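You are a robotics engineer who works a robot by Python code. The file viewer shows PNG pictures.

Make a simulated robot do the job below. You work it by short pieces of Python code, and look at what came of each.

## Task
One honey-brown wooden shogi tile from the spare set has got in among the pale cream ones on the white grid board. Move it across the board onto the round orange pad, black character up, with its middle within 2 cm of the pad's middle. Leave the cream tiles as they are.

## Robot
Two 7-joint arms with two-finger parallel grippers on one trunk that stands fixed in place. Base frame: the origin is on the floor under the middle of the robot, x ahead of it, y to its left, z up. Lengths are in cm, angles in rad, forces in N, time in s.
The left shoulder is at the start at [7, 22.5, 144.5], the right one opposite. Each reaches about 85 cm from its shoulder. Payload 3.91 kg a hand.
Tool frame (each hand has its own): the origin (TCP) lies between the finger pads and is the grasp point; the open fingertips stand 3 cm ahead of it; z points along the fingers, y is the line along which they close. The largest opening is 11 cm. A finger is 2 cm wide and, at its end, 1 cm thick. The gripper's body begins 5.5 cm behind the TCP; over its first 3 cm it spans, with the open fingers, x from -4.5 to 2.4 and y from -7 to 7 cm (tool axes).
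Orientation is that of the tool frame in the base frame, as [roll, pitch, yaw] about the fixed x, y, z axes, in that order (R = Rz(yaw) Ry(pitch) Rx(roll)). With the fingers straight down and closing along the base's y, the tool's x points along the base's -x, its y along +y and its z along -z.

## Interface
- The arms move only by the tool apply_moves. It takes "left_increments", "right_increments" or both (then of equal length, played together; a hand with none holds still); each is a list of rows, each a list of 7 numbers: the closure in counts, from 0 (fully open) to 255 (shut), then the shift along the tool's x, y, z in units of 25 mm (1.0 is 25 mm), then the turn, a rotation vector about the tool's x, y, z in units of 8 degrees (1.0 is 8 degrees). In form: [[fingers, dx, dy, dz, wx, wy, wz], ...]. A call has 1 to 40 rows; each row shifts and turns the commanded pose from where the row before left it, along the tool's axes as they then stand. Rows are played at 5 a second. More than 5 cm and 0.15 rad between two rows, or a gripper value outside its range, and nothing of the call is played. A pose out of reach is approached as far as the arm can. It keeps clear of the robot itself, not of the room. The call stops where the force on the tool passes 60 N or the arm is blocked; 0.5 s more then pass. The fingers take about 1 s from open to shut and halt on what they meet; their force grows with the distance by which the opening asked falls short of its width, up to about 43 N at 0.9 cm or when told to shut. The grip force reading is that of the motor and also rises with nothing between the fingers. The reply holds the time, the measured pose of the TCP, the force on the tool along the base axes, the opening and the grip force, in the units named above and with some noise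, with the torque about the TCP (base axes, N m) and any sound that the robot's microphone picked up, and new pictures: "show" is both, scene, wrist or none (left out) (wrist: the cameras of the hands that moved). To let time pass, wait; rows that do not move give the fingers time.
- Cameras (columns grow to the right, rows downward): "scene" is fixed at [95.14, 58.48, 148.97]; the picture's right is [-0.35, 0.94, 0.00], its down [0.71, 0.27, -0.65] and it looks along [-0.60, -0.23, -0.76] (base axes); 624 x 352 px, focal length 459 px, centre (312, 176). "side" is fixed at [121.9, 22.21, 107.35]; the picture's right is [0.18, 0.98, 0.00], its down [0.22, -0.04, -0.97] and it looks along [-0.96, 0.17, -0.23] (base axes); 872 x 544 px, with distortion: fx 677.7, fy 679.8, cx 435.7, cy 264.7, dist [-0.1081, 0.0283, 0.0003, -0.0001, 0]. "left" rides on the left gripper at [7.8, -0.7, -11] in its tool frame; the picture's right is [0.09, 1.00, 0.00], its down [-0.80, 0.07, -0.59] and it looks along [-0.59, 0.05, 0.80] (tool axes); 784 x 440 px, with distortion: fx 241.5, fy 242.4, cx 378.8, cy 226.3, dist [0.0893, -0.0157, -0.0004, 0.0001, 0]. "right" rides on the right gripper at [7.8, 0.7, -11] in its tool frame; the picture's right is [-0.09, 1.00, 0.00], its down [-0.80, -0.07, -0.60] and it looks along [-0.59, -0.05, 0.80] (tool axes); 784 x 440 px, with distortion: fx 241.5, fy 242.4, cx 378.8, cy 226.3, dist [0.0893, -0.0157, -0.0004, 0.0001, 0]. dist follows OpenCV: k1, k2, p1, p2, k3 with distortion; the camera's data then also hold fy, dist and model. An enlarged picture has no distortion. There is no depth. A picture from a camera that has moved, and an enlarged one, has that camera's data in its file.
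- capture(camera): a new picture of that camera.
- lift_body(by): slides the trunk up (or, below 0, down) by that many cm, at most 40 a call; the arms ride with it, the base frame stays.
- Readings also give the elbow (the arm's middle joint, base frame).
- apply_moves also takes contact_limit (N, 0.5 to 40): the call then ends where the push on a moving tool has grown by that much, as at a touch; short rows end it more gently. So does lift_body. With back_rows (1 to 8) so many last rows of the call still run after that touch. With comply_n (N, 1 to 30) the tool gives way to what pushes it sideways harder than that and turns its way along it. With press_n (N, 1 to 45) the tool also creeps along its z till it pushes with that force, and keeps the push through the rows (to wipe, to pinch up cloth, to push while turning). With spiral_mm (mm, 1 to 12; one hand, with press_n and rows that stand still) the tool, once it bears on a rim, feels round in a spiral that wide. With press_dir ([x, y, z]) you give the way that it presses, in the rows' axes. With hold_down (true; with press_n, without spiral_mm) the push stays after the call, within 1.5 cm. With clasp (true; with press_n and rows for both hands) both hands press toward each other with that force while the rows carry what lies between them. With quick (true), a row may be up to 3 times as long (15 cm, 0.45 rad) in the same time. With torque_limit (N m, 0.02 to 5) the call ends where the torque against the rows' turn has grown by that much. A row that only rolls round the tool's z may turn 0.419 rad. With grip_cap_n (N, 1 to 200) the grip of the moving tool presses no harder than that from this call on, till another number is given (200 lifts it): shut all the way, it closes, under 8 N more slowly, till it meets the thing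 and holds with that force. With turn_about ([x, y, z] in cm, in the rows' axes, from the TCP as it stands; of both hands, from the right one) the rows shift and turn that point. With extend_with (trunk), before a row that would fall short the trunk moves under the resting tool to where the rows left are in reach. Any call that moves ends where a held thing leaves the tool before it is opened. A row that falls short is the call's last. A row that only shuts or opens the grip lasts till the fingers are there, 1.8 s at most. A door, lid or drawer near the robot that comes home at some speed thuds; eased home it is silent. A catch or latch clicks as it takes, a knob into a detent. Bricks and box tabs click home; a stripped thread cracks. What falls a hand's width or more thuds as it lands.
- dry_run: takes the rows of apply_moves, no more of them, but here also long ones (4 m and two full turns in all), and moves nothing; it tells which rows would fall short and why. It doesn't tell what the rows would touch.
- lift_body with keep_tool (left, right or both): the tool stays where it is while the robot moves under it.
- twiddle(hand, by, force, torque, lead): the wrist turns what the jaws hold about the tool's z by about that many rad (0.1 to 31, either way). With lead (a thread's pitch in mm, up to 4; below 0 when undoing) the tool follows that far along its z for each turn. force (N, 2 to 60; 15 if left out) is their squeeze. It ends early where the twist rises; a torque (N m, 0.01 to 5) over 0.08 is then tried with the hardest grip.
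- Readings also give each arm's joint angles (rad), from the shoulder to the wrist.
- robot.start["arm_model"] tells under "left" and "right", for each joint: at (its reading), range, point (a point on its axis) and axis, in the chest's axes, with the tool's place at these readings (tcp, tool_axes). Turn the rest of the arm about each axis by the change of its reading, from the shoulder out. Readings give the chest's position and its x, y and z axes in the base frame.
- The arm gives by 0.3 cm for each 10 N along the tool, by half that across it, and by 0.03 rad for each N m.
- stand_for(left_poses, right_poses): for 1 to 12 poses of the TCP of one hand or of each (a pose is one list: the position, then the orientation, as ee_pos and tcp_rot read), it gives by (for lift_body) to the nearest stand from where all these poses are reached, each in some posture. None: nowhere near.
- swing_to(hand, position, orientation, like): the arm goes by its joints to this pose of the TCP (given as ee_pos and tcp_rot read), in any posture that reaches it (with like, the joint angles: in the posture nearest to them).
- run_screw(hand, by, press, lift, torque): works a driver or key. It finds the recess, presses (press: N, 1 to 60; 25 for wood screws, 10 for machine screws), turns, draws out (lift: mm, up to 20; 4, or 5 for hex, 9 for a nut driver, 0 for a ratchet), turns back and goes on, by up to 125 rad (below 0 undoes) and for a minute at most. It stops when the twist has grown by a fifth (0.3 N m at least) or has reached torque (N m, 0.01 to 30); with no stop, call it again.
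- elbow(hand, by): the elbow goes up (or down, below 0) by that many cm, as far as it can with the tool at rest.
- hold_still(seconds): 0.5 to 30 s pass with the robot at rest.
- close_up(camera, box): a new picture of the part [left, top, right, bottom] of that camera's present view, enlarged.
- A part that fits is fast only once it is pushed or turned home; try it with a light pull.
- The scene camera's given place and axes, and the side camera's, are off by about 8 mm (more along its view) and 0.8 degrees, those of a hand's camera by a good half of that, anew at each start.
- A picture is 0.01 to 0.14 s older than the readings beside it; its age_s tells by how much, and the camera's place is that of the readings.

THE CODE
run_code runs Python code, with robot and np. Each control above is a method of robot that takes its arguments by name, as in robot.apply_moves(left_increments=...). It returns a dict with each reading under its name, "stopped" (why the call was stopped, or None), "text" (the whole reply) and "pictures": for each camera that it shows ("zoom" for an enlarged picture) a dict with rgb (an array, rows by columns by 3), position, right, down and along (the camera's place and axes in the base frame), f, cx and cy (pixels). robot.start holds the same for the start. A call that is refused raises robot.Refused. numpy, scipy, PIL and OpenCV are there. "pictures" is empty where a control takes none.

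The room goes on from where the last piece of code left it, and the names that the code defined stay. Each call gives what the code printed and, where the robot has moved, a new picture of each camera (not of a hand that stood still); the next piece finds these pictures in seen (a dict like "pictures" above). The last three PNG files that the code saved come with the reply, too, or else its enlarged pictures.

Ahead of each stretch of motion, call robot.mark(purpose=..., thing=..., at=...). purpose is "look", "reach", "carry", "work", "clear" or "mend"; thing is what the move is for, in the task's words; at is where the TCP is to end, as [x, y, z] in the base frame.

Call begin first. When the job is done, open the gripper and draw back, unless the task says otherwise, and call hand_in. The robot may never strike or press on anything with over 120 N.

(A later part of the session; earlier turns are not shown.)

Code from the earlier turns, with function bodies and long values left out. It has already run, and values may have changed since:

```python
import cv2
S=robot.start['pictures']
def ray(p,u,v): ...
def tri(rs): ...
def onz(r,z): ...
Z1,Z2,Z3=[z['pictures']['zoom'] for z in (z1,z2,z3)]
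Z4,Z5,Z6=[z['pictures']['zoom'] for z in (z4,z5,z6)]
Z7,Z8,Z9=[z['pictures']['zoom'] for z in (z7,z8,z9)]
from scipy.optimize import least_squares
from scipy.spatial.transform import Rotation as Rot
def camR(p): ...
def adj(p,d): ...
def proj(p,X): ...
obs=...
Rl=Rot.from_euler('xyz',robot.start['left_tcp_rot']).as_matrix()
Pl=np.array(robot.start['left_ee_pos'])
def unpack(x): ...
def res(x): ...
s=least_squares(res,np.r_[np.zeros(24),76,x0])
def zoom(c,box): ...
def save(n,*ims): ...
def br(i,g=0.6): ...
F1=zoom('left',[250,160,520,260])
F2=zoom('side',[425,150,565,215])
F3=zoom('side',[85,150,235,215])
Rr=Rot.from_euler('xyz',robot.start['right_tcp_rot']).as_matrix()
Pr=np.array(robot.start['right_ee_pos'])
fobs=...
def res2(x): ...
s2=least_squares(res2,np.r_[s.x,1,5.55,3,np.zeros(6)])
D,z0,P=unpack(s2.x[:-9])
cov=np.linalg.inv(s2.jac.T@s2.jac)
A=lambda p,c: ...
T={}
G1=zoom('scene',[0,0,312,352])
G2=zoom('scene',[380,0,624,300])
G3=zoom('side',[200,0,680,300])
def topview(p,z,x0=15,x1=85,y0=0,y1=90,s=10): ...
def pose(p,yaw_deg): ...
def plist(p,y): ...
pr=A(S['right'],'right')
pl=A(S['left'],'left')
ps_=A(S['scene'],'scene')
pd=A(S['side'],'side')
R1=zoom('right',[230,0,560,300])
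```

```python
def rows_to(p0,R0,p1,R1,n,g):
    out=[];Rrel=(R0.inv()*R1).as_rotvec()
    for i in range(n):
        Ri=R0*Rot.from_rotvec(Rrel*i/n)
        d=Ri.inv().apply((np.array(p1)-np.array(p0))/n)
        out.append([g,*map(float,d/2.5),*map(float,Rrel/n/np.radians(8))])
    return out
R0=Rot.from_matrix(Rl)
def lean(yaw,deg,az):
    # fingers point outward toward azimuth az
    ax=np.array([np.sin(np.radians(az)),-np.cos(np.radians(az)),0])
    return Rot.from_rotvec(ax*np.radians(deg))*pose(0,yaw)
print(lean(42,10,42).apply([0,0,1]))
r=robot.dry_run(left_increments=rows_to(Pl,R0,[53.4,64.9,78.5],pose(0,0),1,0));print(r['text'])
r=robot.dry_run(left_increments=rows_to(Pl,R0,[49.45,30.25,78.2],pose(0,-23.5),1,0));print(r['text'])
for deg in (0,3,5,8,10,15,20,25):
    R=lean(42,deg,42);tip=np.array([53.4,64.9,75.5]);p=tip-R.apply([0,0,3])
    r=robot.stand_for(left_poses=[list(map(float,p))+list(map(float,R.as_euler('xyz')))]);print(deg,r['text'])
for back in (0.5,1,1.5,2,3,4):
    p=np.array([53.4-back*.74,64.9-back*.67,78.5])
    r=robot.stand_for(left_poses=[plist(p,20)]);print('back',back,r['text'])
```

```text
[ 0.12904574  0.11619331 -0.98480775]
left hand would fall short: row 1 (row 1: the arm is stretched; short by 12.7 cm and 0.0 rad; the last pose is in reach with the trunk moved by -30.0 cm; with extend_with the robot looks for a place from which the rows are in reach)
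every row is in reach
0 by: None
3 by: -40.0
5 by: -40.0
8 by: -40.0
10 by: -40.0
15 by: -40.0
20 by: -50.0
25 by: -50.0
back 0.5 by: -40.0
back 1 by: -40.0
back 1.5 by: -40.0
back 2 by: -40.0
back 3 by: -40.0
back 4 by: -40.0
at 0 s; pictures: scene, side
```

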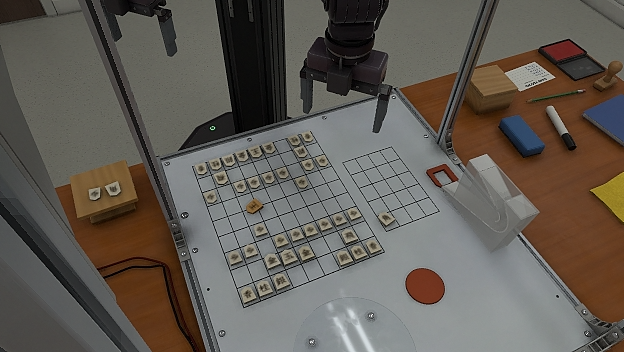

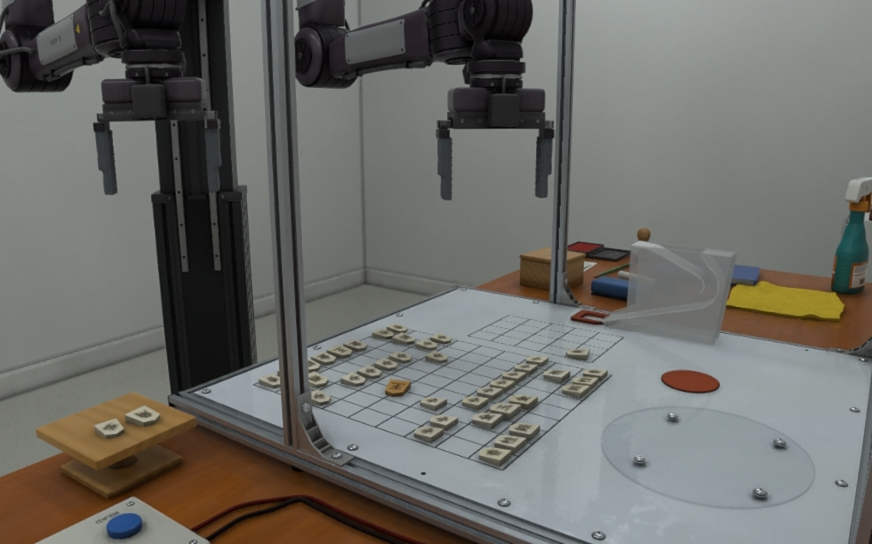

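```python
def path_rows(p0,R0,wps,g=0,step=4.0):
    rows=[]
    for p1,R1 in wps:
        n=int(max(1,np.ceil(np.linalg.norm(np.array(p1)-p0)/step),np.ceil((R0.inv()*R1).magnitude()/0.14)))
        rows+=rows_to(p0,R0,p1,R1,n,g);p0,R0=np.array(p1,float),R1
    return rows
for dz in (26,28,30,32,35):
  for yaw in (-23.5,10):
    o=np.array([0,0,dz])
    w=[(o+[49.45,30.25,78.2],pose(0,-23.5)),(o+[49.45,30.25,83],pose(0,-23.5)),(o+[53.4,64.9,83],pose(0,yaw)),(o+[53.4,64.9,78.4],pose(0,yaw))]
    rows=path_rows(Pl,R0,w);print(dz,yaw,len(rows),robot.dry_run(left_increments=rows)['text'])
AM=robot.start['arm_model']
def fk(h,q):
    m=AM[h];Rc=np.eye(3);t=np.zeros(3);pts=[]
    for a,p,ax,qi in zip(m['at'],m['point'],m['axis'],q):
        p=np.array(p);ax=np.array(ax)/np.linalg.norm(ax);pts.append(Rc@p+t)
        Ri=Rot.from_rotvec(ax*(qi-a)).as_matrix();t=Rc@(p-Ri@p)+t;Rc=Rc@Ri
    return np.array(pts),Rc@np.array(m['tcp'])+t,Rc@np.array(m['tool_axes']).T
def ik(h,p,R,dz,q0=None):
    m=AM[h];c=np.array([.44,.19,144.45-dz]);q0=np.array(m['at']) if q0 is None else q0;rg=np.array(m['range'])
    def f(q):
        _,t,Rt=fk(h,q);return np.r_[t+c-p,30*(Rot.from_matrix(Rt).inv()*R).as_rotvec(),0.05*(q-q0)]
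    s=least_squares(f,q0,bounds=(rg[:,0]+1e-3,rg[:,1]-1e-3));pts,_,_=fk(h,s.x)
    return s.x.round(2),(pts[3]+c).round(1),np.abs(s.fun[:6]).max().round(2)
for dz in (0,15,30,33):
    print(dz,'tile',ik('left',[49.45,30.25,78.2],pose(0,-23.5),dz),'hover',ik('left',[49.45,30.25,84],pose(0,-23.5),dz),'pad',ik('left',[53.4,64.9,78.4],pose(0,10),dz))
for up in (10,15,20,25,31):
    print('right up',up,ik('right',Pr+[0,0,up],pose(0,0),0),robot.dry_run(right_increments=path_rows(Pr,Rot.from_matrix(Rr),[(Pr+[0,0,up],pose(0,0))]))['text'])
```

```text
26 -23.5 18 every row is in reach
26 10 18 every row is in reach
28 -23.5 18 left hand would fall short: row 7 (row 7: the arm would meet the robot's body; short by 1.1 cm and 0.0 rad; another posture of the arm reaches the last pose; with extend_with the robot looks for a place from which the rows are in reach)
28 10 18 left hand would fall short: row 7 (row 7: the arm would meet the robot's body; short by 1.1 cm and 0.0 rad; another posture of the arm reaches the last pose; with extend_with the robot looks for a place from which the rows are in reach)
30 -23.5 18 left hand would fall short: row 6, 7 (row 6: the arm would meet the robot's body; short by 1.1 cm and 0.0 rad; another posture of the arm reaches the last pose; with extend_with the robot looks for a place from which the rows are in reach)
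30 10 18 left hand would fall short: row 6, 7 (row 6: the arm would meet the robot's body; short by 1.1 cm and 0.0 rad; another posture of the arm reaches the last pose; with extend_with the robot looks for a place from which the rows are in reach)
32 -23.5 18 left hand would fall short: row 5, 6, 7 (row 5: the arm would meet the robot's body; short by 0.5 cm and 0.017 rad; another posture of the arm reaches the last pose; with extend_with the robot looks for a place from which the rows are in reach)
32 10 18 left hand would fall short: row 5, 6, 7 (row 5: the arm would meet the robot's body; short by 0.5 cm and 0.017 rad; another posture of the arm reaches the last pose; with extend_with the robot looks for a place from which the rows are in reach)
35 -23.5 19 left hand would fall short: row 5, 6, 7, 8 (row 5: the arm would meet the robot's body; short by 2.2 cm and 0.035 rad; another posture of the arm reaches the last pose; with extend_with the robot looks for a place from which the rows are in reach)
35 10 19 left hand would fall short: row 5, 6, 7, 8 (row 5: the arm would meet the robot's body; short by 2.2 cm and 0.035 rad; another posture of the arm reaches the last pose; with extend_with the robot looks for a place from which the rows are in reach)
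0 tile (array([ 0.38,  0.07,  0.16,  0.63, -0.01, -1.03, -0.58]), array([ 20.2,  25. , 117.6]), np.float64(0.0)) hover (array([ 0.24,  0.06,  0.16,  1.  , -0.06, -1.26, -0.52]), array([ 16.3,  24.7, 116. ]), np.float64(0.0)) pad (array([ 0.68,  0.52,  0.55,  0.12, -0.  , -0.81, -0.57]), array([ 24.5,  38.4, 125.9]), np.float64(6.38))
15 tile (array([ 0.17,  0.04,  0.2 ,  1.36, -0.16, -1.54, -0.46]), array([ 14.1,  24.1, 100.3]), np.float64(0.0)) hover (array([ 0.17,  0.01,  0.23,  1.52, -0.2 , -1.7 , -0.44]), array([ 14.3,  23.4, 100.3]), np.float64(0.0)) pad (array([ 0.88,  0.61,  0.45,  0.12, -0.  , -1.08, -0.57]), array([ 26.7,  40.5, 115.6]), np.float64(2.23))
30 tile (array([ 0.24, -0.02,  0.26,  1.71, -0.22, -1.95, -0.46]), array([16.3, 22.4, 85.9]), np.float64(0.0)) hover (array([ 0.26,  0.05,  0.18,  1.79, -0.  , -2.01, -0.59]), array([16.8, 24.3, 86.1]), np.float64(1.58)) pad (array([ 0.9 ,  0.63,  0.43,  0.47, -0.05, -1.52, -0.52]), array([ 26.8,  40.8, 101.2]), np.float64(0.0))
33 tile (array([ 0.25,  0.04,  0.18,  1.76, -0.  , -2.01, -0.59]), array([16.6, 24.2, 83. ]), np.float64(0.36)) hover (array([ 0.27,  0.05,  0.17,  1.83, -0.  , -2.01, -0.59]), array([17.1, 24.3, 83.2]), np.float64(2.85)) pad (array([ 0.88,  0.62,  0.45,  0.58, -0.07, -1.61, -0.51]), array([26.7, 40.7, 97.9]), np.float64(0.0))
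right up 10 (array([ 0.12, -0.1 , -0.71,  1.86,  0.  , -2.01,  0.71]), array([ 12.1, -18.1, 115.1]), np.float64(0.28)) every row is in reach
right up 15 (array([ 0.12, -0.11, -0.71,  1.93,  0.  , -2.01,  0.71]), array([ 12.3, -18. , 115.2]), np.float64(2.48)) right hand would fall short: row 3, 4 (row 3: joint 6 at its end (1 is at the shoulder); short by 1.7 cm and 0.0 rad; another posture of the arm reaches the last pose; with extend_with the robot looks for a place from which the rows are in reach)
right up 20 (array([ 0.14, -0.12, -0.71,  2.  ,  0.  , -2.01,  0.71]), array([ 12.6, -17.7, 115.3]), np.float64(4.59)) right hand would fall short: row 3, 4, 5 (row 3: joint 6 at its end (1 is at the shoulder); short by 2.5 cm and 0.0 rad; another posture of the arm reaches the last pose; with extend_with the robot looks for a place from which the rows are in reach)
right up 25 (array([ 0.16, -0.14, -0.7 ,  2.05,  0.  , -2.01,  0.71]), array([ 13.3, -17.1, 115.5]), np.float64(6.61)) right hand would fall short: row 3, 4, 5, 6, 7 (row 3: joint 6 at its end (1 is at the shoulder); short by 1.2 cm and 0.0 rad; another posture of the arm reaches the last pose; with extend_with the robot looks for a place from which the rows are in reach)
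right up 31 (array([ 0.2 , -0.17, -0.7 ,  2.09,  0.  , -2.01,  0.71]), array([ 14.5, -16.1, 116.1]), np.float64(8.87)) right hand would fall short: row 3, 4, 5, 6, 7, 8 (row 3: joint 6 at its end (1 is at the shoulder); short by 2.1 cm and 0.0 rad; another posture of the arm reaches the last pose; with extend_with the robot looks for a place from which the rows are in reach)
at 0 s; pictures: scene, side
```

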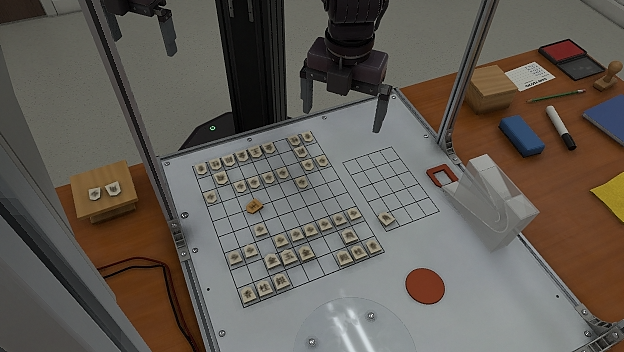

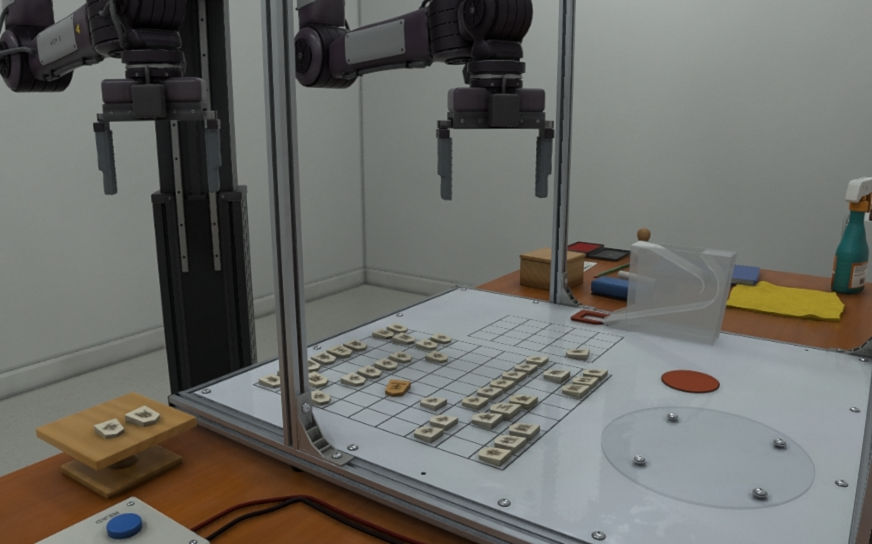

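```python
def lp(yaw,deg=5): return lean(yaw,deg,yaw)
for dz in (22,24,26,27,28):
    o=np.array([0,0,dz])
    w=[(o+[49.2,30.35,82.3],lp(-23.5)),(o+[49.2,30.35,78.3],lp(-23.5)),(o+[49.2,30.35,82],lp(-23.5)),(o+[53.15,64.9,82],lp(15)),(o+[53.15,64.9,78.4],lp(15))]
    rows=path_rows(Pl,R0,w);print(dz,len(rows),robot.dry_run(left_increments=rows)['text'])
print(ik('left',[49.2,30.35,82.3],lp(-23.5),26),ik('left',[53.15,64.9,78.4],lp(15),26),ik('left',Pl-[0,0,16.5],pose(0,0),26),sep='\n')
Zt=zoom('scene',[204,172,304,242])
x0,x1,y0,y1,sc=42,57,22,38,50
im=br(topview(A(Zt,'scene'),75.8,x0,x1,y0,y1,sc)).copy()
def px(p): return (int(round((y1-p[1])*sc)),int(round((x1-p[0])*sc-1)))
c=np.array([49.35,30.3]);a=np.radians(-23.5);u=np.array([np.cos(a),np.sin(a)]);v=np.array([-u[1],u[0]])
for sg in(-1,1):
    pts=[px(c+u*i+v*sg*j) for i,j in[(-1,1.95),(1,1.95),(1,3.05),(-1,3.05)]];cv2.polylines(im,[np.array(pts)],True,(255,0,0),1)
for k in T: cv2.circle(im,px(T[k]),3,(0,0,255),-1)
cv2.circle(im,px(c),3,(255,0,0),-1)
save('a.png',im)
```

```text
22 17 every row is in reach
24 17 every row is in reach
26 17 every row is in reach
27 17 every row is in reach
28 17 every row is in reach
(array([ 0.21, -0.07,  0.32,  1.77, -0.22, -1.89, -0.51]), array([15.2, 21.1, 89.6]), np.float64(0.0))
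(array([ 0.79,  0.58,  0.54,  0.53, -0.04, -1.4 , -0.47]), array([ 25.7,  39.9, 102.6]), np.float64(0.0))
(array([ 0.13,  0.03,  0.61,  1.85, -0.13, -1.98, -0.49]), array([12.6, 24.6, 89. ]), np.float64(0.0))
at 0 s; pictures: scene, side, a.png
```

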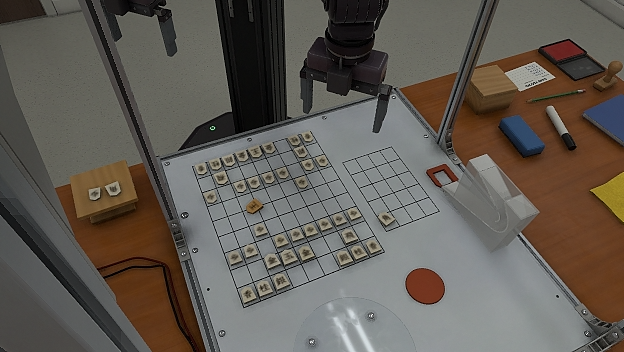

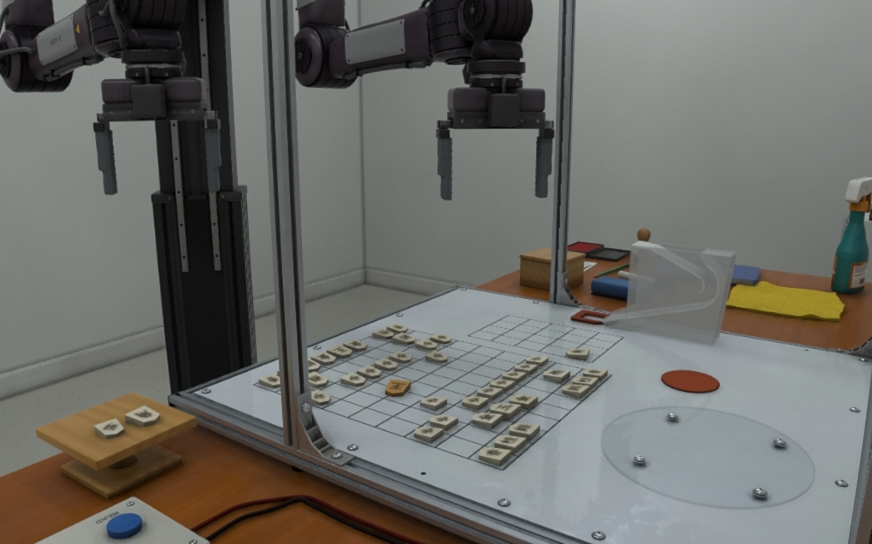

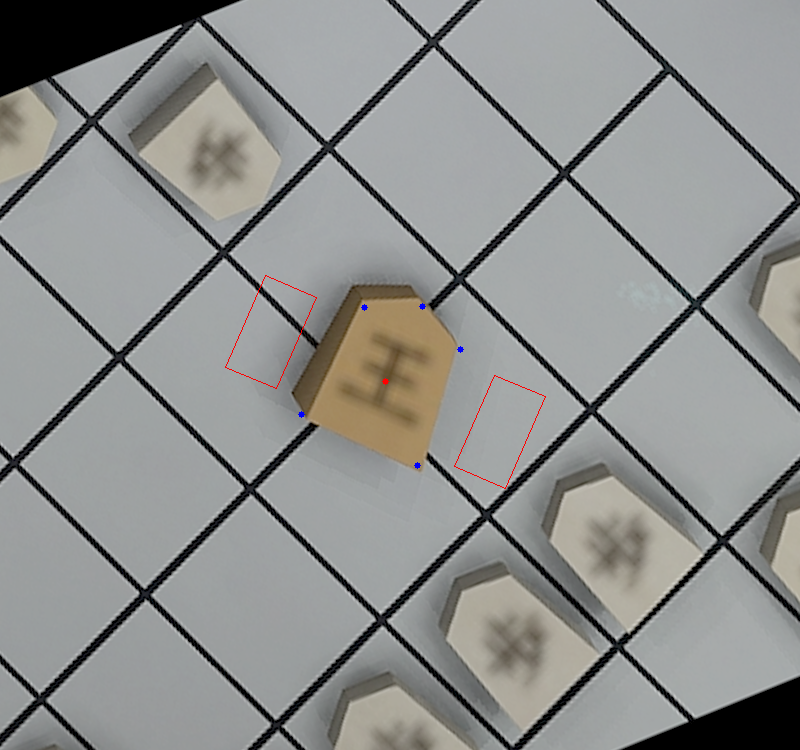

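```python
def brief(r):
    print({k:v for k,v in r.items() if k not in('pictures','text')})
robot.mark(purpose='reach',thing='honey-brown shogi tile',at=[40.6,43.7,82.8])
r=robot.lift_body(by=-9,keep_tool='both');print(r['text'])
if r['stopped'] is None and r['left_ee_pos'][2]>98.3 and r['right_ee_pos'][2]>99:
    r=robot.lift_body(by=-16);print(r['text'])
```

```text
t: 0.9
left_ee_pos: [40.6, 43.63, 98.79]
left_tcp_rot: [-3.141, -0.002, -3.138]
left_ft_force: [0.2, -0.5, 0.3]
left_wrist_torque: [0.02, 0.0, 0.03]
left_finger_gap: 10.98
left_finger_force: 0.1
left_joint angles: [0.056, 0.012, 0.604, 1.672, -0.136, -1.728, -0.468]
left_elbow: [10.33, 23.99, 114.53]
left hand out of reach, approached as far as the arm can: row 1
right_ee_pos: [37.38, 3.79, 100.13]
right_tcp_rot: [-3.14, -0.001, -3.141]
right_ft_force: [-1.2, -0.4, 0.3]
right_wrist_torque: [0.01, 0.01, 0.01]
right_finger_gap: 11.01
right_finger_force: 0.1
right_joint angles: [0.051, -0.047, -0.707, 1.693, -0.019, -1.761, 0.728]
right_elbow: [9.91, -20.0, 114.54]
trunk travel left (down, up): [-93.5, 0.5]
chest position: [0.33, 0.16, 144.11]
chest axes: [[1.0, -0.0001, -0.0027], [0.0001, 1.0, -0.0014], [0.0027, 0.0014, 1.0]]
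t: 3.3
left_ee_pos: [40.54, 43.63, 82.86]
left_tcp_rot: [-3.141, -0.002, -3.14]
left_ft_force: [-0.5, -0.6, 0.2]
left_wrist_torque: [-0.01, 0.01, 0.04]
left_finger_gap: 10.98
left_finger_force: 0.0
left_joint angles: [0.058, 0.014, 0.6, 1.677, -0.124, -1.733, -0.478]
left_elbow: [10.04, 24.06, 98.36]
right_ee_pos: [37.3, 3.66, 84.06]
right_tcp_rot: [-3.14, -0.001, -3.141]
right_ft_force: [-0.1, 0.3, 0.7]
right_wrist_torque: [0.0, -0.02, 0.0]
right_finger_gap: 11.01
right_finger_force: 0.0
right_joint angles: [0.054, -0.049, -0.709, 1.695, -0.016, -1.768, 0.724]
right_elbow: [10.27, -19.59, 98.45]
trunk travel left (down, up): [-77.5, 16.5]
chest position: [0.36, 0.09, 128.03]
chest axes: [[1.0, 0.0, -0.0026], [0.0, 1.0, -0.0013], [0.0026, 0.0013, 1.0]]
at 3 s; pictures: scene, right, left, side
```

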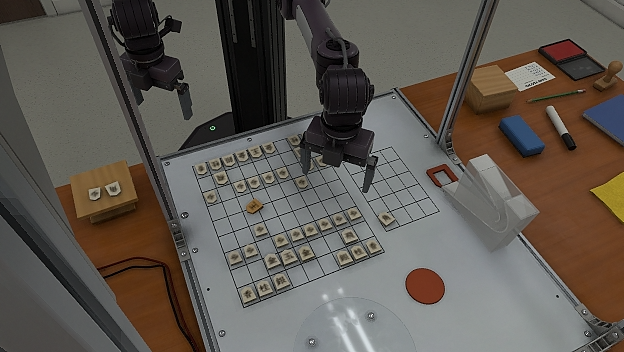

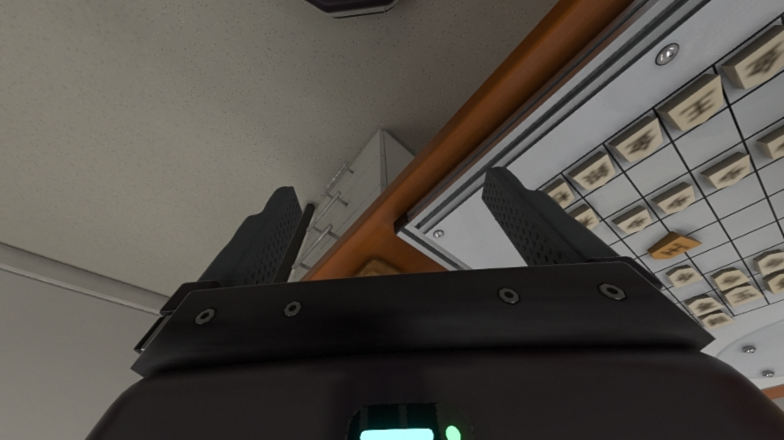

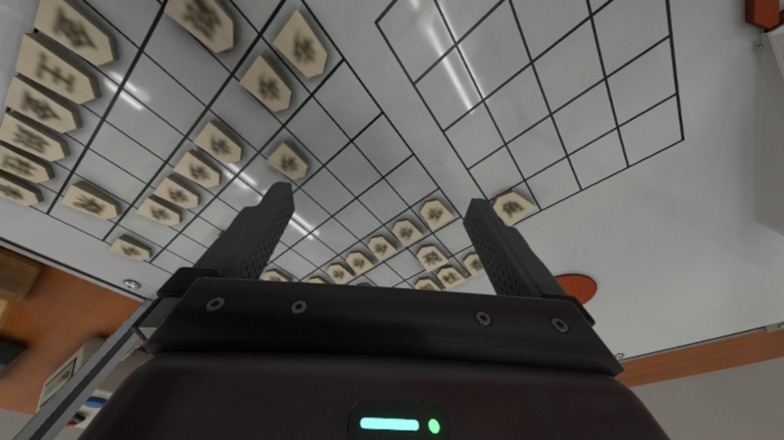

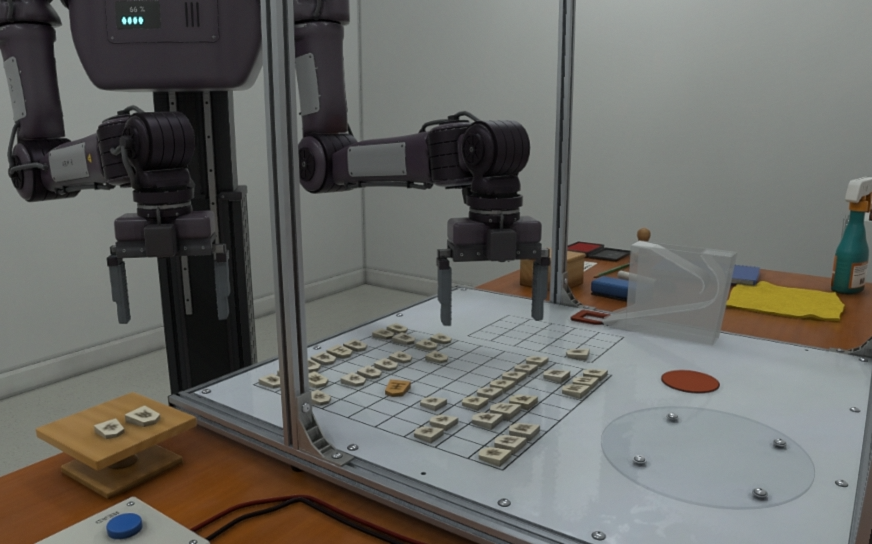

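```python
L1=zoom('left',[350,0,720,230]);save('a.png',br(L1['rgb']))
print({k:proj(A(L1,'left'),P[k]).round(1) for k in 'EGHC'})
L1b=zoom('left',[100,0,470,230]);save('b.png',br(L1b['rgb']))
cur=r
```

```text
{'E': array([[102.1,  35.5]]), 'G': array([[679.1, 271.2]]), 'H': array([[360.1, 435.7]]), 'C': array([[345.3, 507.9]])}
at 3 s; pictures: a.png, b.png
```

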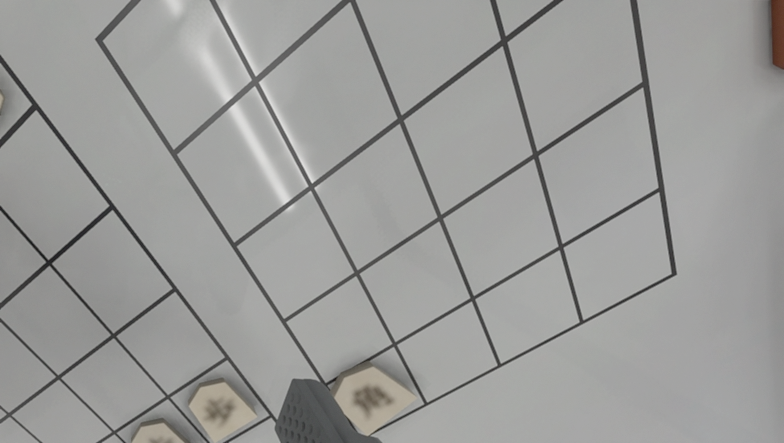

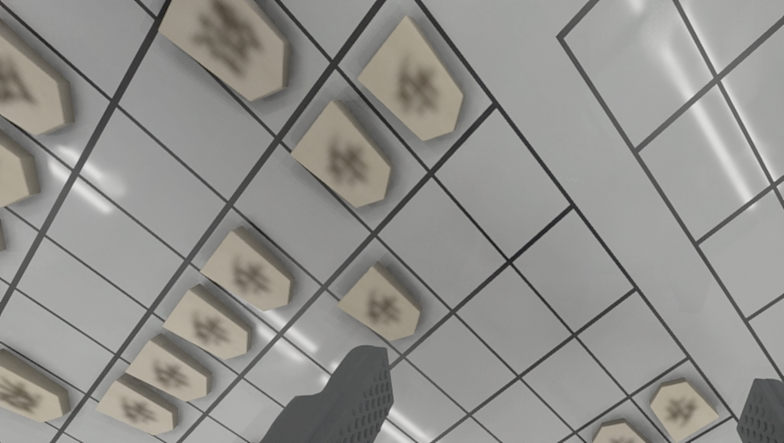

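```python
obs+=[('E','left',L1,(99,39.5)),('G','left',L1,(675,273))]
s2=least_squares(res2,s2.x);D,z0,P=unpack(s2.x[:-9]);print(z0,s2.x[-9:].round(2),D['left'].round(3))
def tile_pts():
    T={}
    for nm,a,b,c in [('backA',(318,123),(344,211),(313,165)),('backB',(367,170),(493,226),(425,212)),('shA',(264,173),(307,292),(295,248)),('tip',(272,199),(362,313),None),('shB',(305,210),(435,306),None)]:
        rs=[ray(A(Z1,'scene'),*a),ray(A(Z2,'side'),*b)]+([ray(A(Z3,'left'),*c)] if c else [])
        T[nm]=tri(rs)[0]
    return T
T=tile_pts();print({k:v.round(2) for k,v in T.items()})
def state(r,h='left'): return np.array(r[h+'_ee_pos'],float),Rot.from_euler('xyz',r[h+'_tcp_rot'])
def smooth_rows(p0,R0,pf,Rf,n,gf):
    rows=[];pp,Rp=np.array(p0,float),R0
    for i in range(1,n+1):
        t=i/n;s_=t*t*(3-2*t);p,R=pf(s_),Rf(s_)
        rows.append([int(round(gf(t))),*map(float,Rp.inv().apply(p-pp)/2.5),*map(float,(Rp.inv()*R).as_rotvec()/np.radians(8))]);pp,Rp=p,R
    return rows
def slerp(Ra,Rb): 
    w=(Ra.inv()*Rb).as_rotvec();return lambda s:Ra*Rot.from_rotvec(w*s)
Rg=lp(-23.5)
cxy=(T['backA']+T['backB']+T['shA']+T['shB'])[:2]/4
tipg=np.array([*cxy,z0+0.2]);pg=tipg-Rg.apply([0,0,3]);ph=pg-Rg.apply([0,0,2.6]);print(cxy,pg,ph)
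p0,R0=state(cur)
rows=smooth_rows(p0,R0,lambda s:p0+(ph-p0)*np.array([s,s,s*s]),slerp(R0,Rg),9,lambda t:min(1,t*1.6)*163)
d=robot.dry_run(left_increments=rows);print(d['text'])
if 'every row' in d['text']:
    robot.mark(purpose='reach',thing='honey-brown shogi tile',at=list(map(float,ph)))
    cur=robot.apply_moves(left_increments=rows);print(cur['text'])
    L2=zoom('left',[270,110,490,250]);save('a.png',br(L2['rgb']))
```

```text
75.16838825675401 [ 0.97  5.6   2.9  -0.01  0.02 -0.03  0.01 -0.07  0.04] [-0.116 -0.467  0.18  -0.004 -0.002 -0.003]
{'backA': array([47.74, 29.62, 75.97]), 'backB': array([48.76, 31.95, 75.89]), 'shA': array([50.06, 28.75, 75.63]), 'tip': array([50.93, 29.52, 75.61]), 'shB': array([50.9 , 30.69, 75.61])}
[49.36749794 30.25159134] [49.12771679 30.35585116 78.35697235] [48.91990645 30.44620966 80.94707857]
every row is in reach
t: 6.0
left_ee_pos: [48.9, 30.37, 80.98]
left_tcp_rot: [-3.14, 0.086, 2.736]
left_ft_force: [0.3, -0.3, 0.3]
left_wrist_torque: [-0.01, 0.04, -0.01]
left_finger_gap: 3.98
left_finger_force: 0.1
left_joint angles: [0.115, -0.031, 0.293, 1.567, -0.208, -1.6, -0.49]
left_elbow: [12.38, 22.49, 98.17]
right_ee_pos: [37.33, 3.78, 84.14]
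right_tcp_rot: [-3.14, -0.001, -3.141]
right_ft_force: [-0.2, -0.9, -0.3]
right_wrist_torque: [0.01, 0.0, -0.01]
right_finger_gap: 11.01
right_finger_force: 0.0
right_joint angles: [0.054, -0.049, -0.71, 1.695, -0.016, -1.766, 0.724]
right_elbow: [10.27, -19.59, 98.45]
left joints allow a turn about the tool's z of: [3.665, -4.887]
trunk travel left (down, up): [-77.5, 16.5]
chest position: [0.41, 0.05, 128.03]
chest axes: [[1.0, 0.0, -0.0029], [0.0, 1.0, -0.001], [0.0029, 0.001, 1.0]]
at 6 s; pictures: scene, left, side, a.png
```

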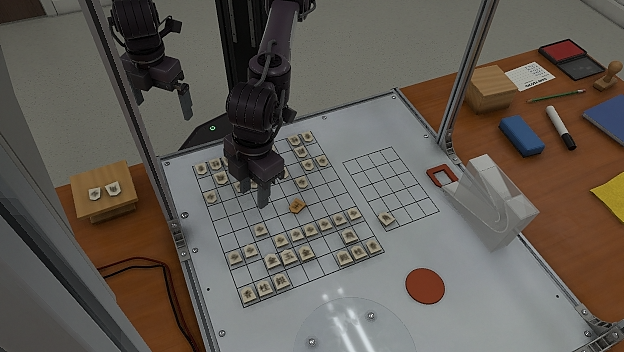

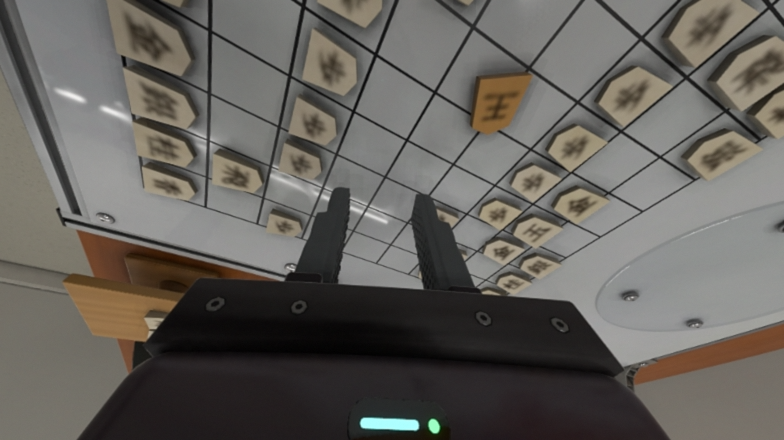

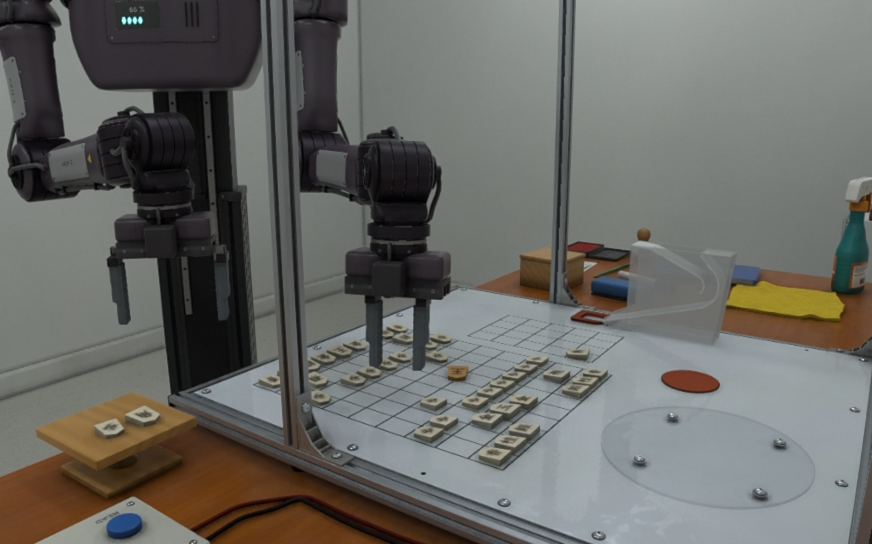

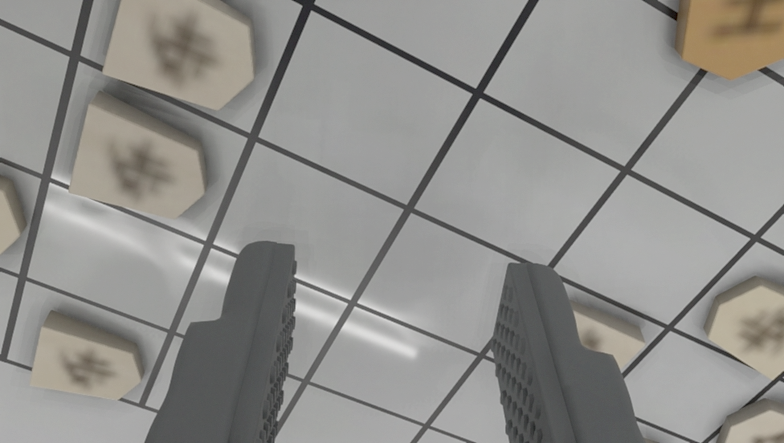

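```python
N1=zoom('scene',[257,177,337,237]);N2=zoom('side',[402,335,512,410]);N3=zoom('left',[420,50,590,160])
save('a.png',br(N1['rgb'],.8));save('b.png',br(N2['rgb'],.8));save('c.png',br(N3['rgb'],.8))
def brown(p):
    h=cv2.cvtColor(p['rgb'].astype(np.uint8),cv2.COLOR_RGB2HSV);m=(h[...,0]>10)&(h[...,0]<25)&(h[...,1]>130)&(h[...,2]>50)
    return np.argwhere(m).mean(0)[::-1].round(1),m.sum()
print(brown(N3))
import time;time.sleep(1.0)
N3b=zoom('left',[420,50,590,160]);print(brown(N3b))
```

```text
(array([371.5, 207.3]), np.int64(35106))
(array([371.6, 207.2]), np.int64(35086))
at 6 s; pictures: a.png, b.png, c.png
```

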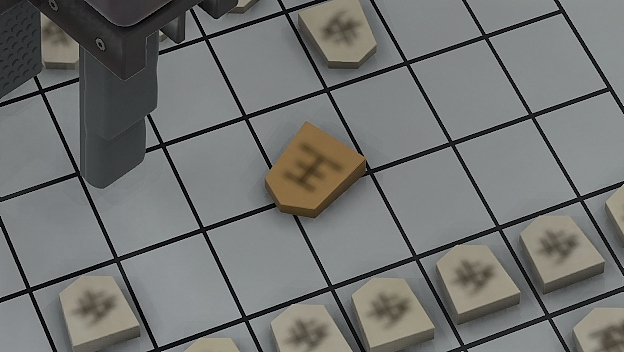

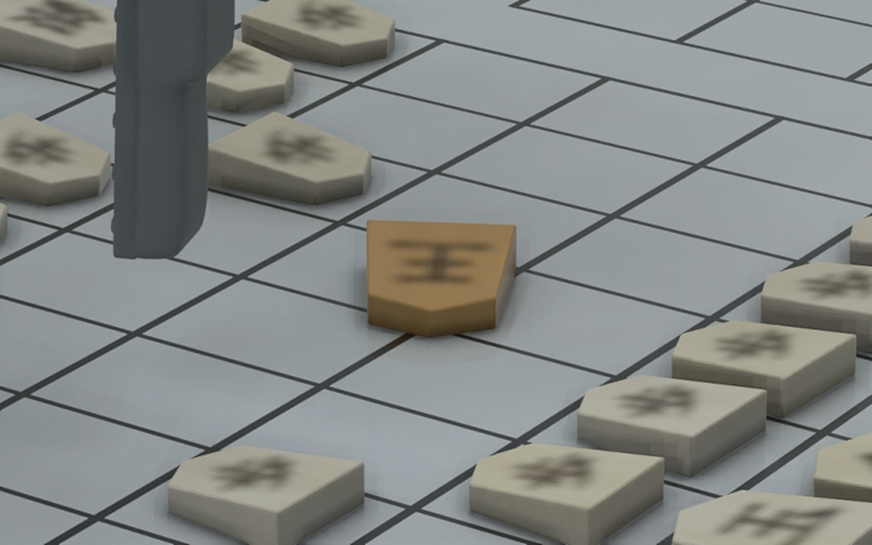

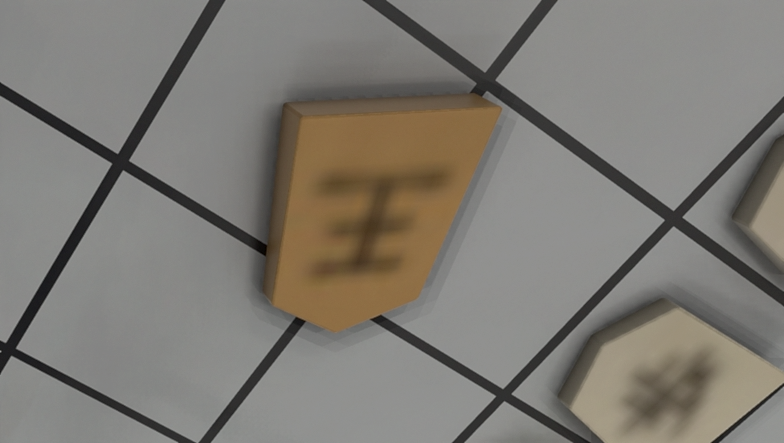

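```python
T={}
for nm,a,b,c in [('backA',(306,121),(368,221),(302,117)),('backB',(365,157),(516,226),(502,109)),('shA',(264,180),(369,295),(274,305)),('tip',(281,204),(430,310),(338,333)),('shB',(314,209),(496,301),(419,298))]:
    X,e=tri([ray(A(N1,'scene'),*a),ray(A(N2,'side'),*b),ray(A(N3,'left'),*c)]);T[nm]=X;print(nm,X.round(2),np.round(e,2),onz(ray(A(N3,'left'),*c),X[2]).round(2))
print('bottom backA',onz(ray(A(N3,'left'),284,104),z0).round(2),'backB',onz(ray(A(N3,'left'),477,95),z0).round(2))
cxy=(T['backA']+T['backB']+T['shA']+T['shB'])[:2]/4
w=(T['backB']-T['backA']+T['shB']-T['shA']);yaw=np.degrees(np.arctan2(w[1],w[0]))-90;print(cxy,yaw)
Zt=zoom('scene',[247,172,347,242])
x0,x1,y0,y1,sc=39,54,30,46,50
im=br(topview(A(Zt,'scene'),75.8,x0,x1,y0,y1,sc)).copy()
a=np.radians(yaw);u=np.array([np.cos(a),np.sin(a)]);v=np.array([-u[1],u[0]])
for sg in(-1,1):
    pts=[px(cxy+u*i+v*sg*j) for i,j in[(-1,1.99),(1,1.99),(1,3.1),(-1,3.1)]];cv2.polylines(im,[np.array(pts)],True,(255,0,0),1)
for k in T: cv2.circle(im,px(T[k]),3,(0,0,255),-1)
save('a.png',im)
```

```text
backA [44.66 37.08 75.96] [0.01 0.01 0.02] [44.66 37.1  75.96]
backB [45.35 39.49 75.99] [0.03 0.03 0.02] [45.36 39.52 75.99]
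shA [47.18 36.62 75.64] [0.03 0.02 0.03] [47.16 36.64 75.64]
tip [47.89 37.51 75.63] [0.01 0.03 0.02] [47.9  37.53 75.63]
shB [47.7  38.63 75.65] [0.03 0.03 0.03] [47.71 38.66 75.65]
bottom backA [44.66 37.09 75.17] backB [45.36 39.54 75.17]
[46.2218618  37.95507789] -15.339941185607387
at 6 s; pictures: a.png
```

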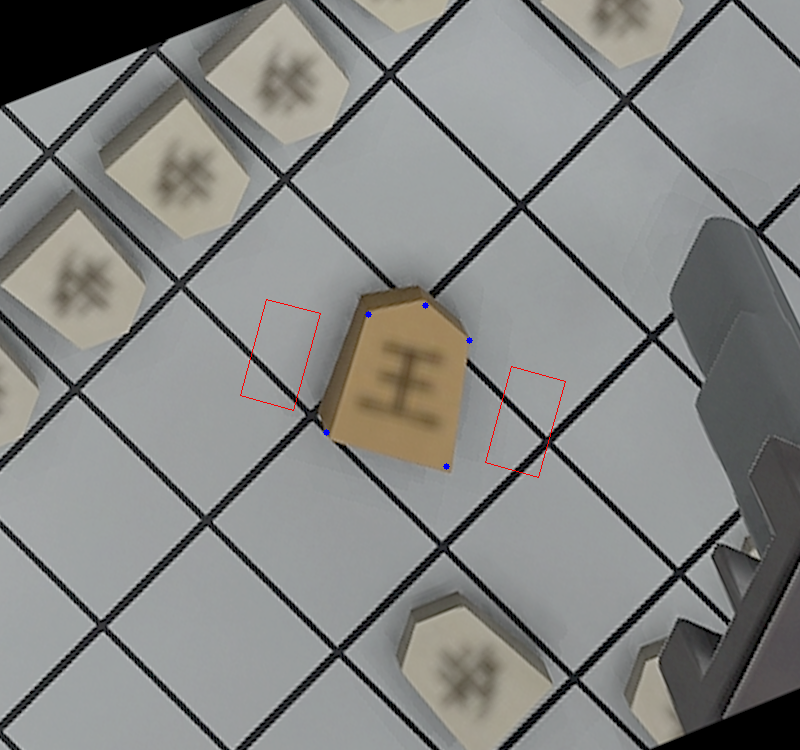

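```python
Rg=lp(yaw);pg=np.array([*cxy,z0+0.2])-Rg.apply([0,0,3]);ph=pg-Rg.apply([0,0,1.7]);print(pg,ph)
p0,R0=state(cur)
rows=smooth_rows(p0,R0,lambda s:p0+(ph-p0)*np.array([s,s,s**3]),slerp(R0,Rg),6,lambda t:163)
robot.mark(purpose='reach',thing='honey-brown shogi tile',at=list(map(float,pg)))
cur=robot.apply_moves(left_increments=rows);print(cur['text'])
L2=zoom('left',[290,120,470,240]);im=br(L2['rgb'],.8).copy()
for uv in proj(A(L2,'left'),np.array(list(T.values()))): cv2.circle(im,tuple(map(int,uv.round())),3,(0,0,255),-1)
save('a.png',im)
```

```text
[45.9697098  38.02424784 78.35697235] [45.82682367 38.06344415 80.05050334]
t: 7.7
left_ee_pos: [45.88, 38.22, 79.97]
left_tcp_rot: [-3.14, 0.086, 2.869]
left_ft_force: [-0.5, 0.1, 0.1]
left_wrist_torque: [0.01, -0.01, 0.0]
left_finger_gap: 3.98
left_finger_force: 0.0
left_joint angles: [0.098, -0.019, 0.496, 1.569, -0.216, -1.581, -0.55]
left_elbow: [11.64, 22.73, 98.37]
right_ee_pos: [37.33, 3.79, 84.14]
right_tcp_rot: [-3.14, -0.001, -3.141]
right_ft_force: [0.3, 0.3, -0.2]
right_wrist_torque: [-0.01, 0.01, 0.0]
right_finger_gap: 11.01
right_finger_force: 0.1
right_joint angles: [0.054, -0.049, -0.709, 1.695, -0.016, -1.766, 0.724]
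right_elbow: [10.27, -19.59, 98.45]
left joints allow a turn about the tool's z of: [3.665, -5.061]
trunk travel left (down, up): [-77.5, 16.5]
chest position: [0.39, 0.08, 128.03]
chest axes: [[1.0, 0.0, -0.0028], [0.0, 1.0, -0.0012], [0.0028, 0.0012, 1.0]]
at 8 s; pictures: scene, left, side, a.png
```

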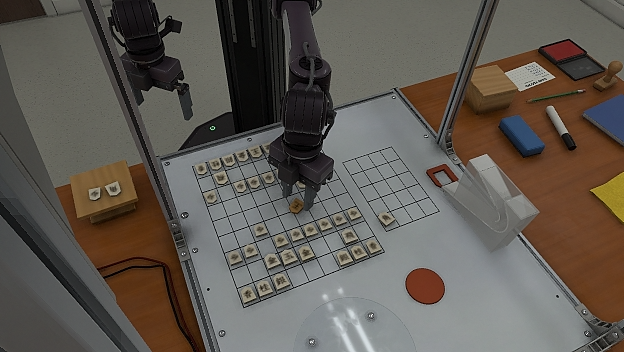

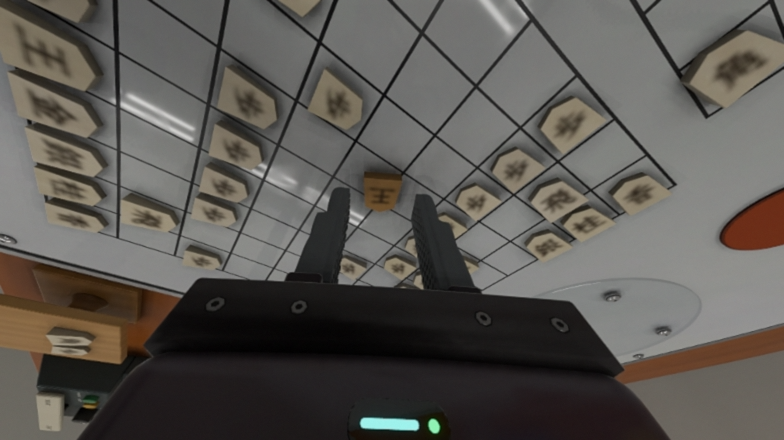

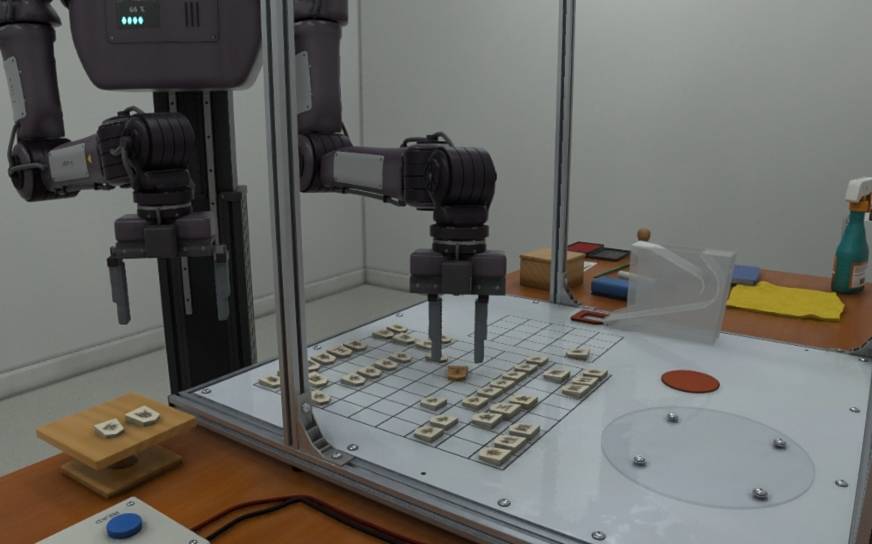

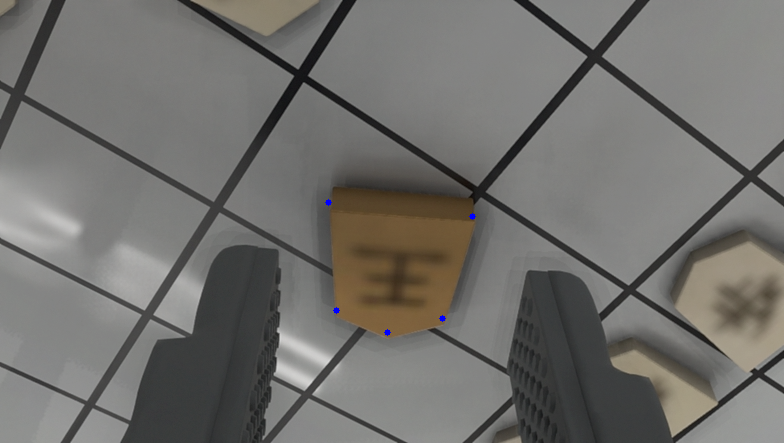

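```python
p0,R0=state(cur)
pg2=pg+np.array([0.0,0.02,-0.02])
rows=smooth_rows(p0,R0,lambda s:p0+(pg2-p0)*s,slerp(R0,Rg),4,lambda t:163)
robot.mark(purpose='reach',thing='honey-brown shogi tile',at=list(map(float,pg2)))
cur=robot.apply_moves(left_increments=rows,contact_limit=4);print(cur['stopped'],cur['left_ee_pos'],cur['left_ft_force'])
if cur['stopped'] is None:
    cur=robot.apply_moves(left_increments=[[255,0,0,0,0,0,0]],grip_cap_n=12);print(cur['text'])
L2=zoom('left',[290,140,470,260]);save('a.png',br(L2['rgb'],.8))
N2=zoom('side',[402,335,512,410]);save('b.png',br(N2['rgb'],.8))
```

```text
None [45.91, 37.8, 78.35] [-0.5, -0.7, 0.2]
t: 10.5
left_ee_pos: [45.96, 38.03, 78.44]
left_tcp_rot: [3.139, 0.092, 2.87]
left_ft_force: [0.1, 0.7, 0.3]
left_mean force: [-0.06, 0.31, -0.02]
left_wrist_torque: [0.0, -0.04, -0.02]
left_finger_gap: 2.42
left_finger_force: 8.8
left_joint angles: [0.091, -0.014, 0.489, 1.527, -0.215, -1.527, -0.545]
left_elbow: [11.45, 23.21, 98.13]
right_ee_pos: [37.33, 3.79, 84.13]
right_tcp_rot: [-3.14, -0.001, -3.141]
right_ft_force: [-0.3, 0.2, 0.3]
right_mean force: [-0.08, -0.12, -0.15]
right_wrist_torque: [-0.01, -0.02, 0.02]
right_finger_gap: 11.01
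right_finger_force: 0.1
right_joint angles: [0.054, -0.049, -0.709, 1.693, -0.016, -1.766, 0.724]
right_elbow: [10.27, -19.59, 98.45]
left joints allow a turn about the tool's z of: [4.189, -4.014]
trunk travel left (down, up): [-77.5, 16.5]
chest position: [0.39, 0.07, 128.03]
chest axes: [[1.0, 0.0, -0.0028], [0.0, 1.0, -0.0012], [0.0028, 0.0012, 1.0]]
at 10 s; pictures: scene, left, side, a.png, b.png
```

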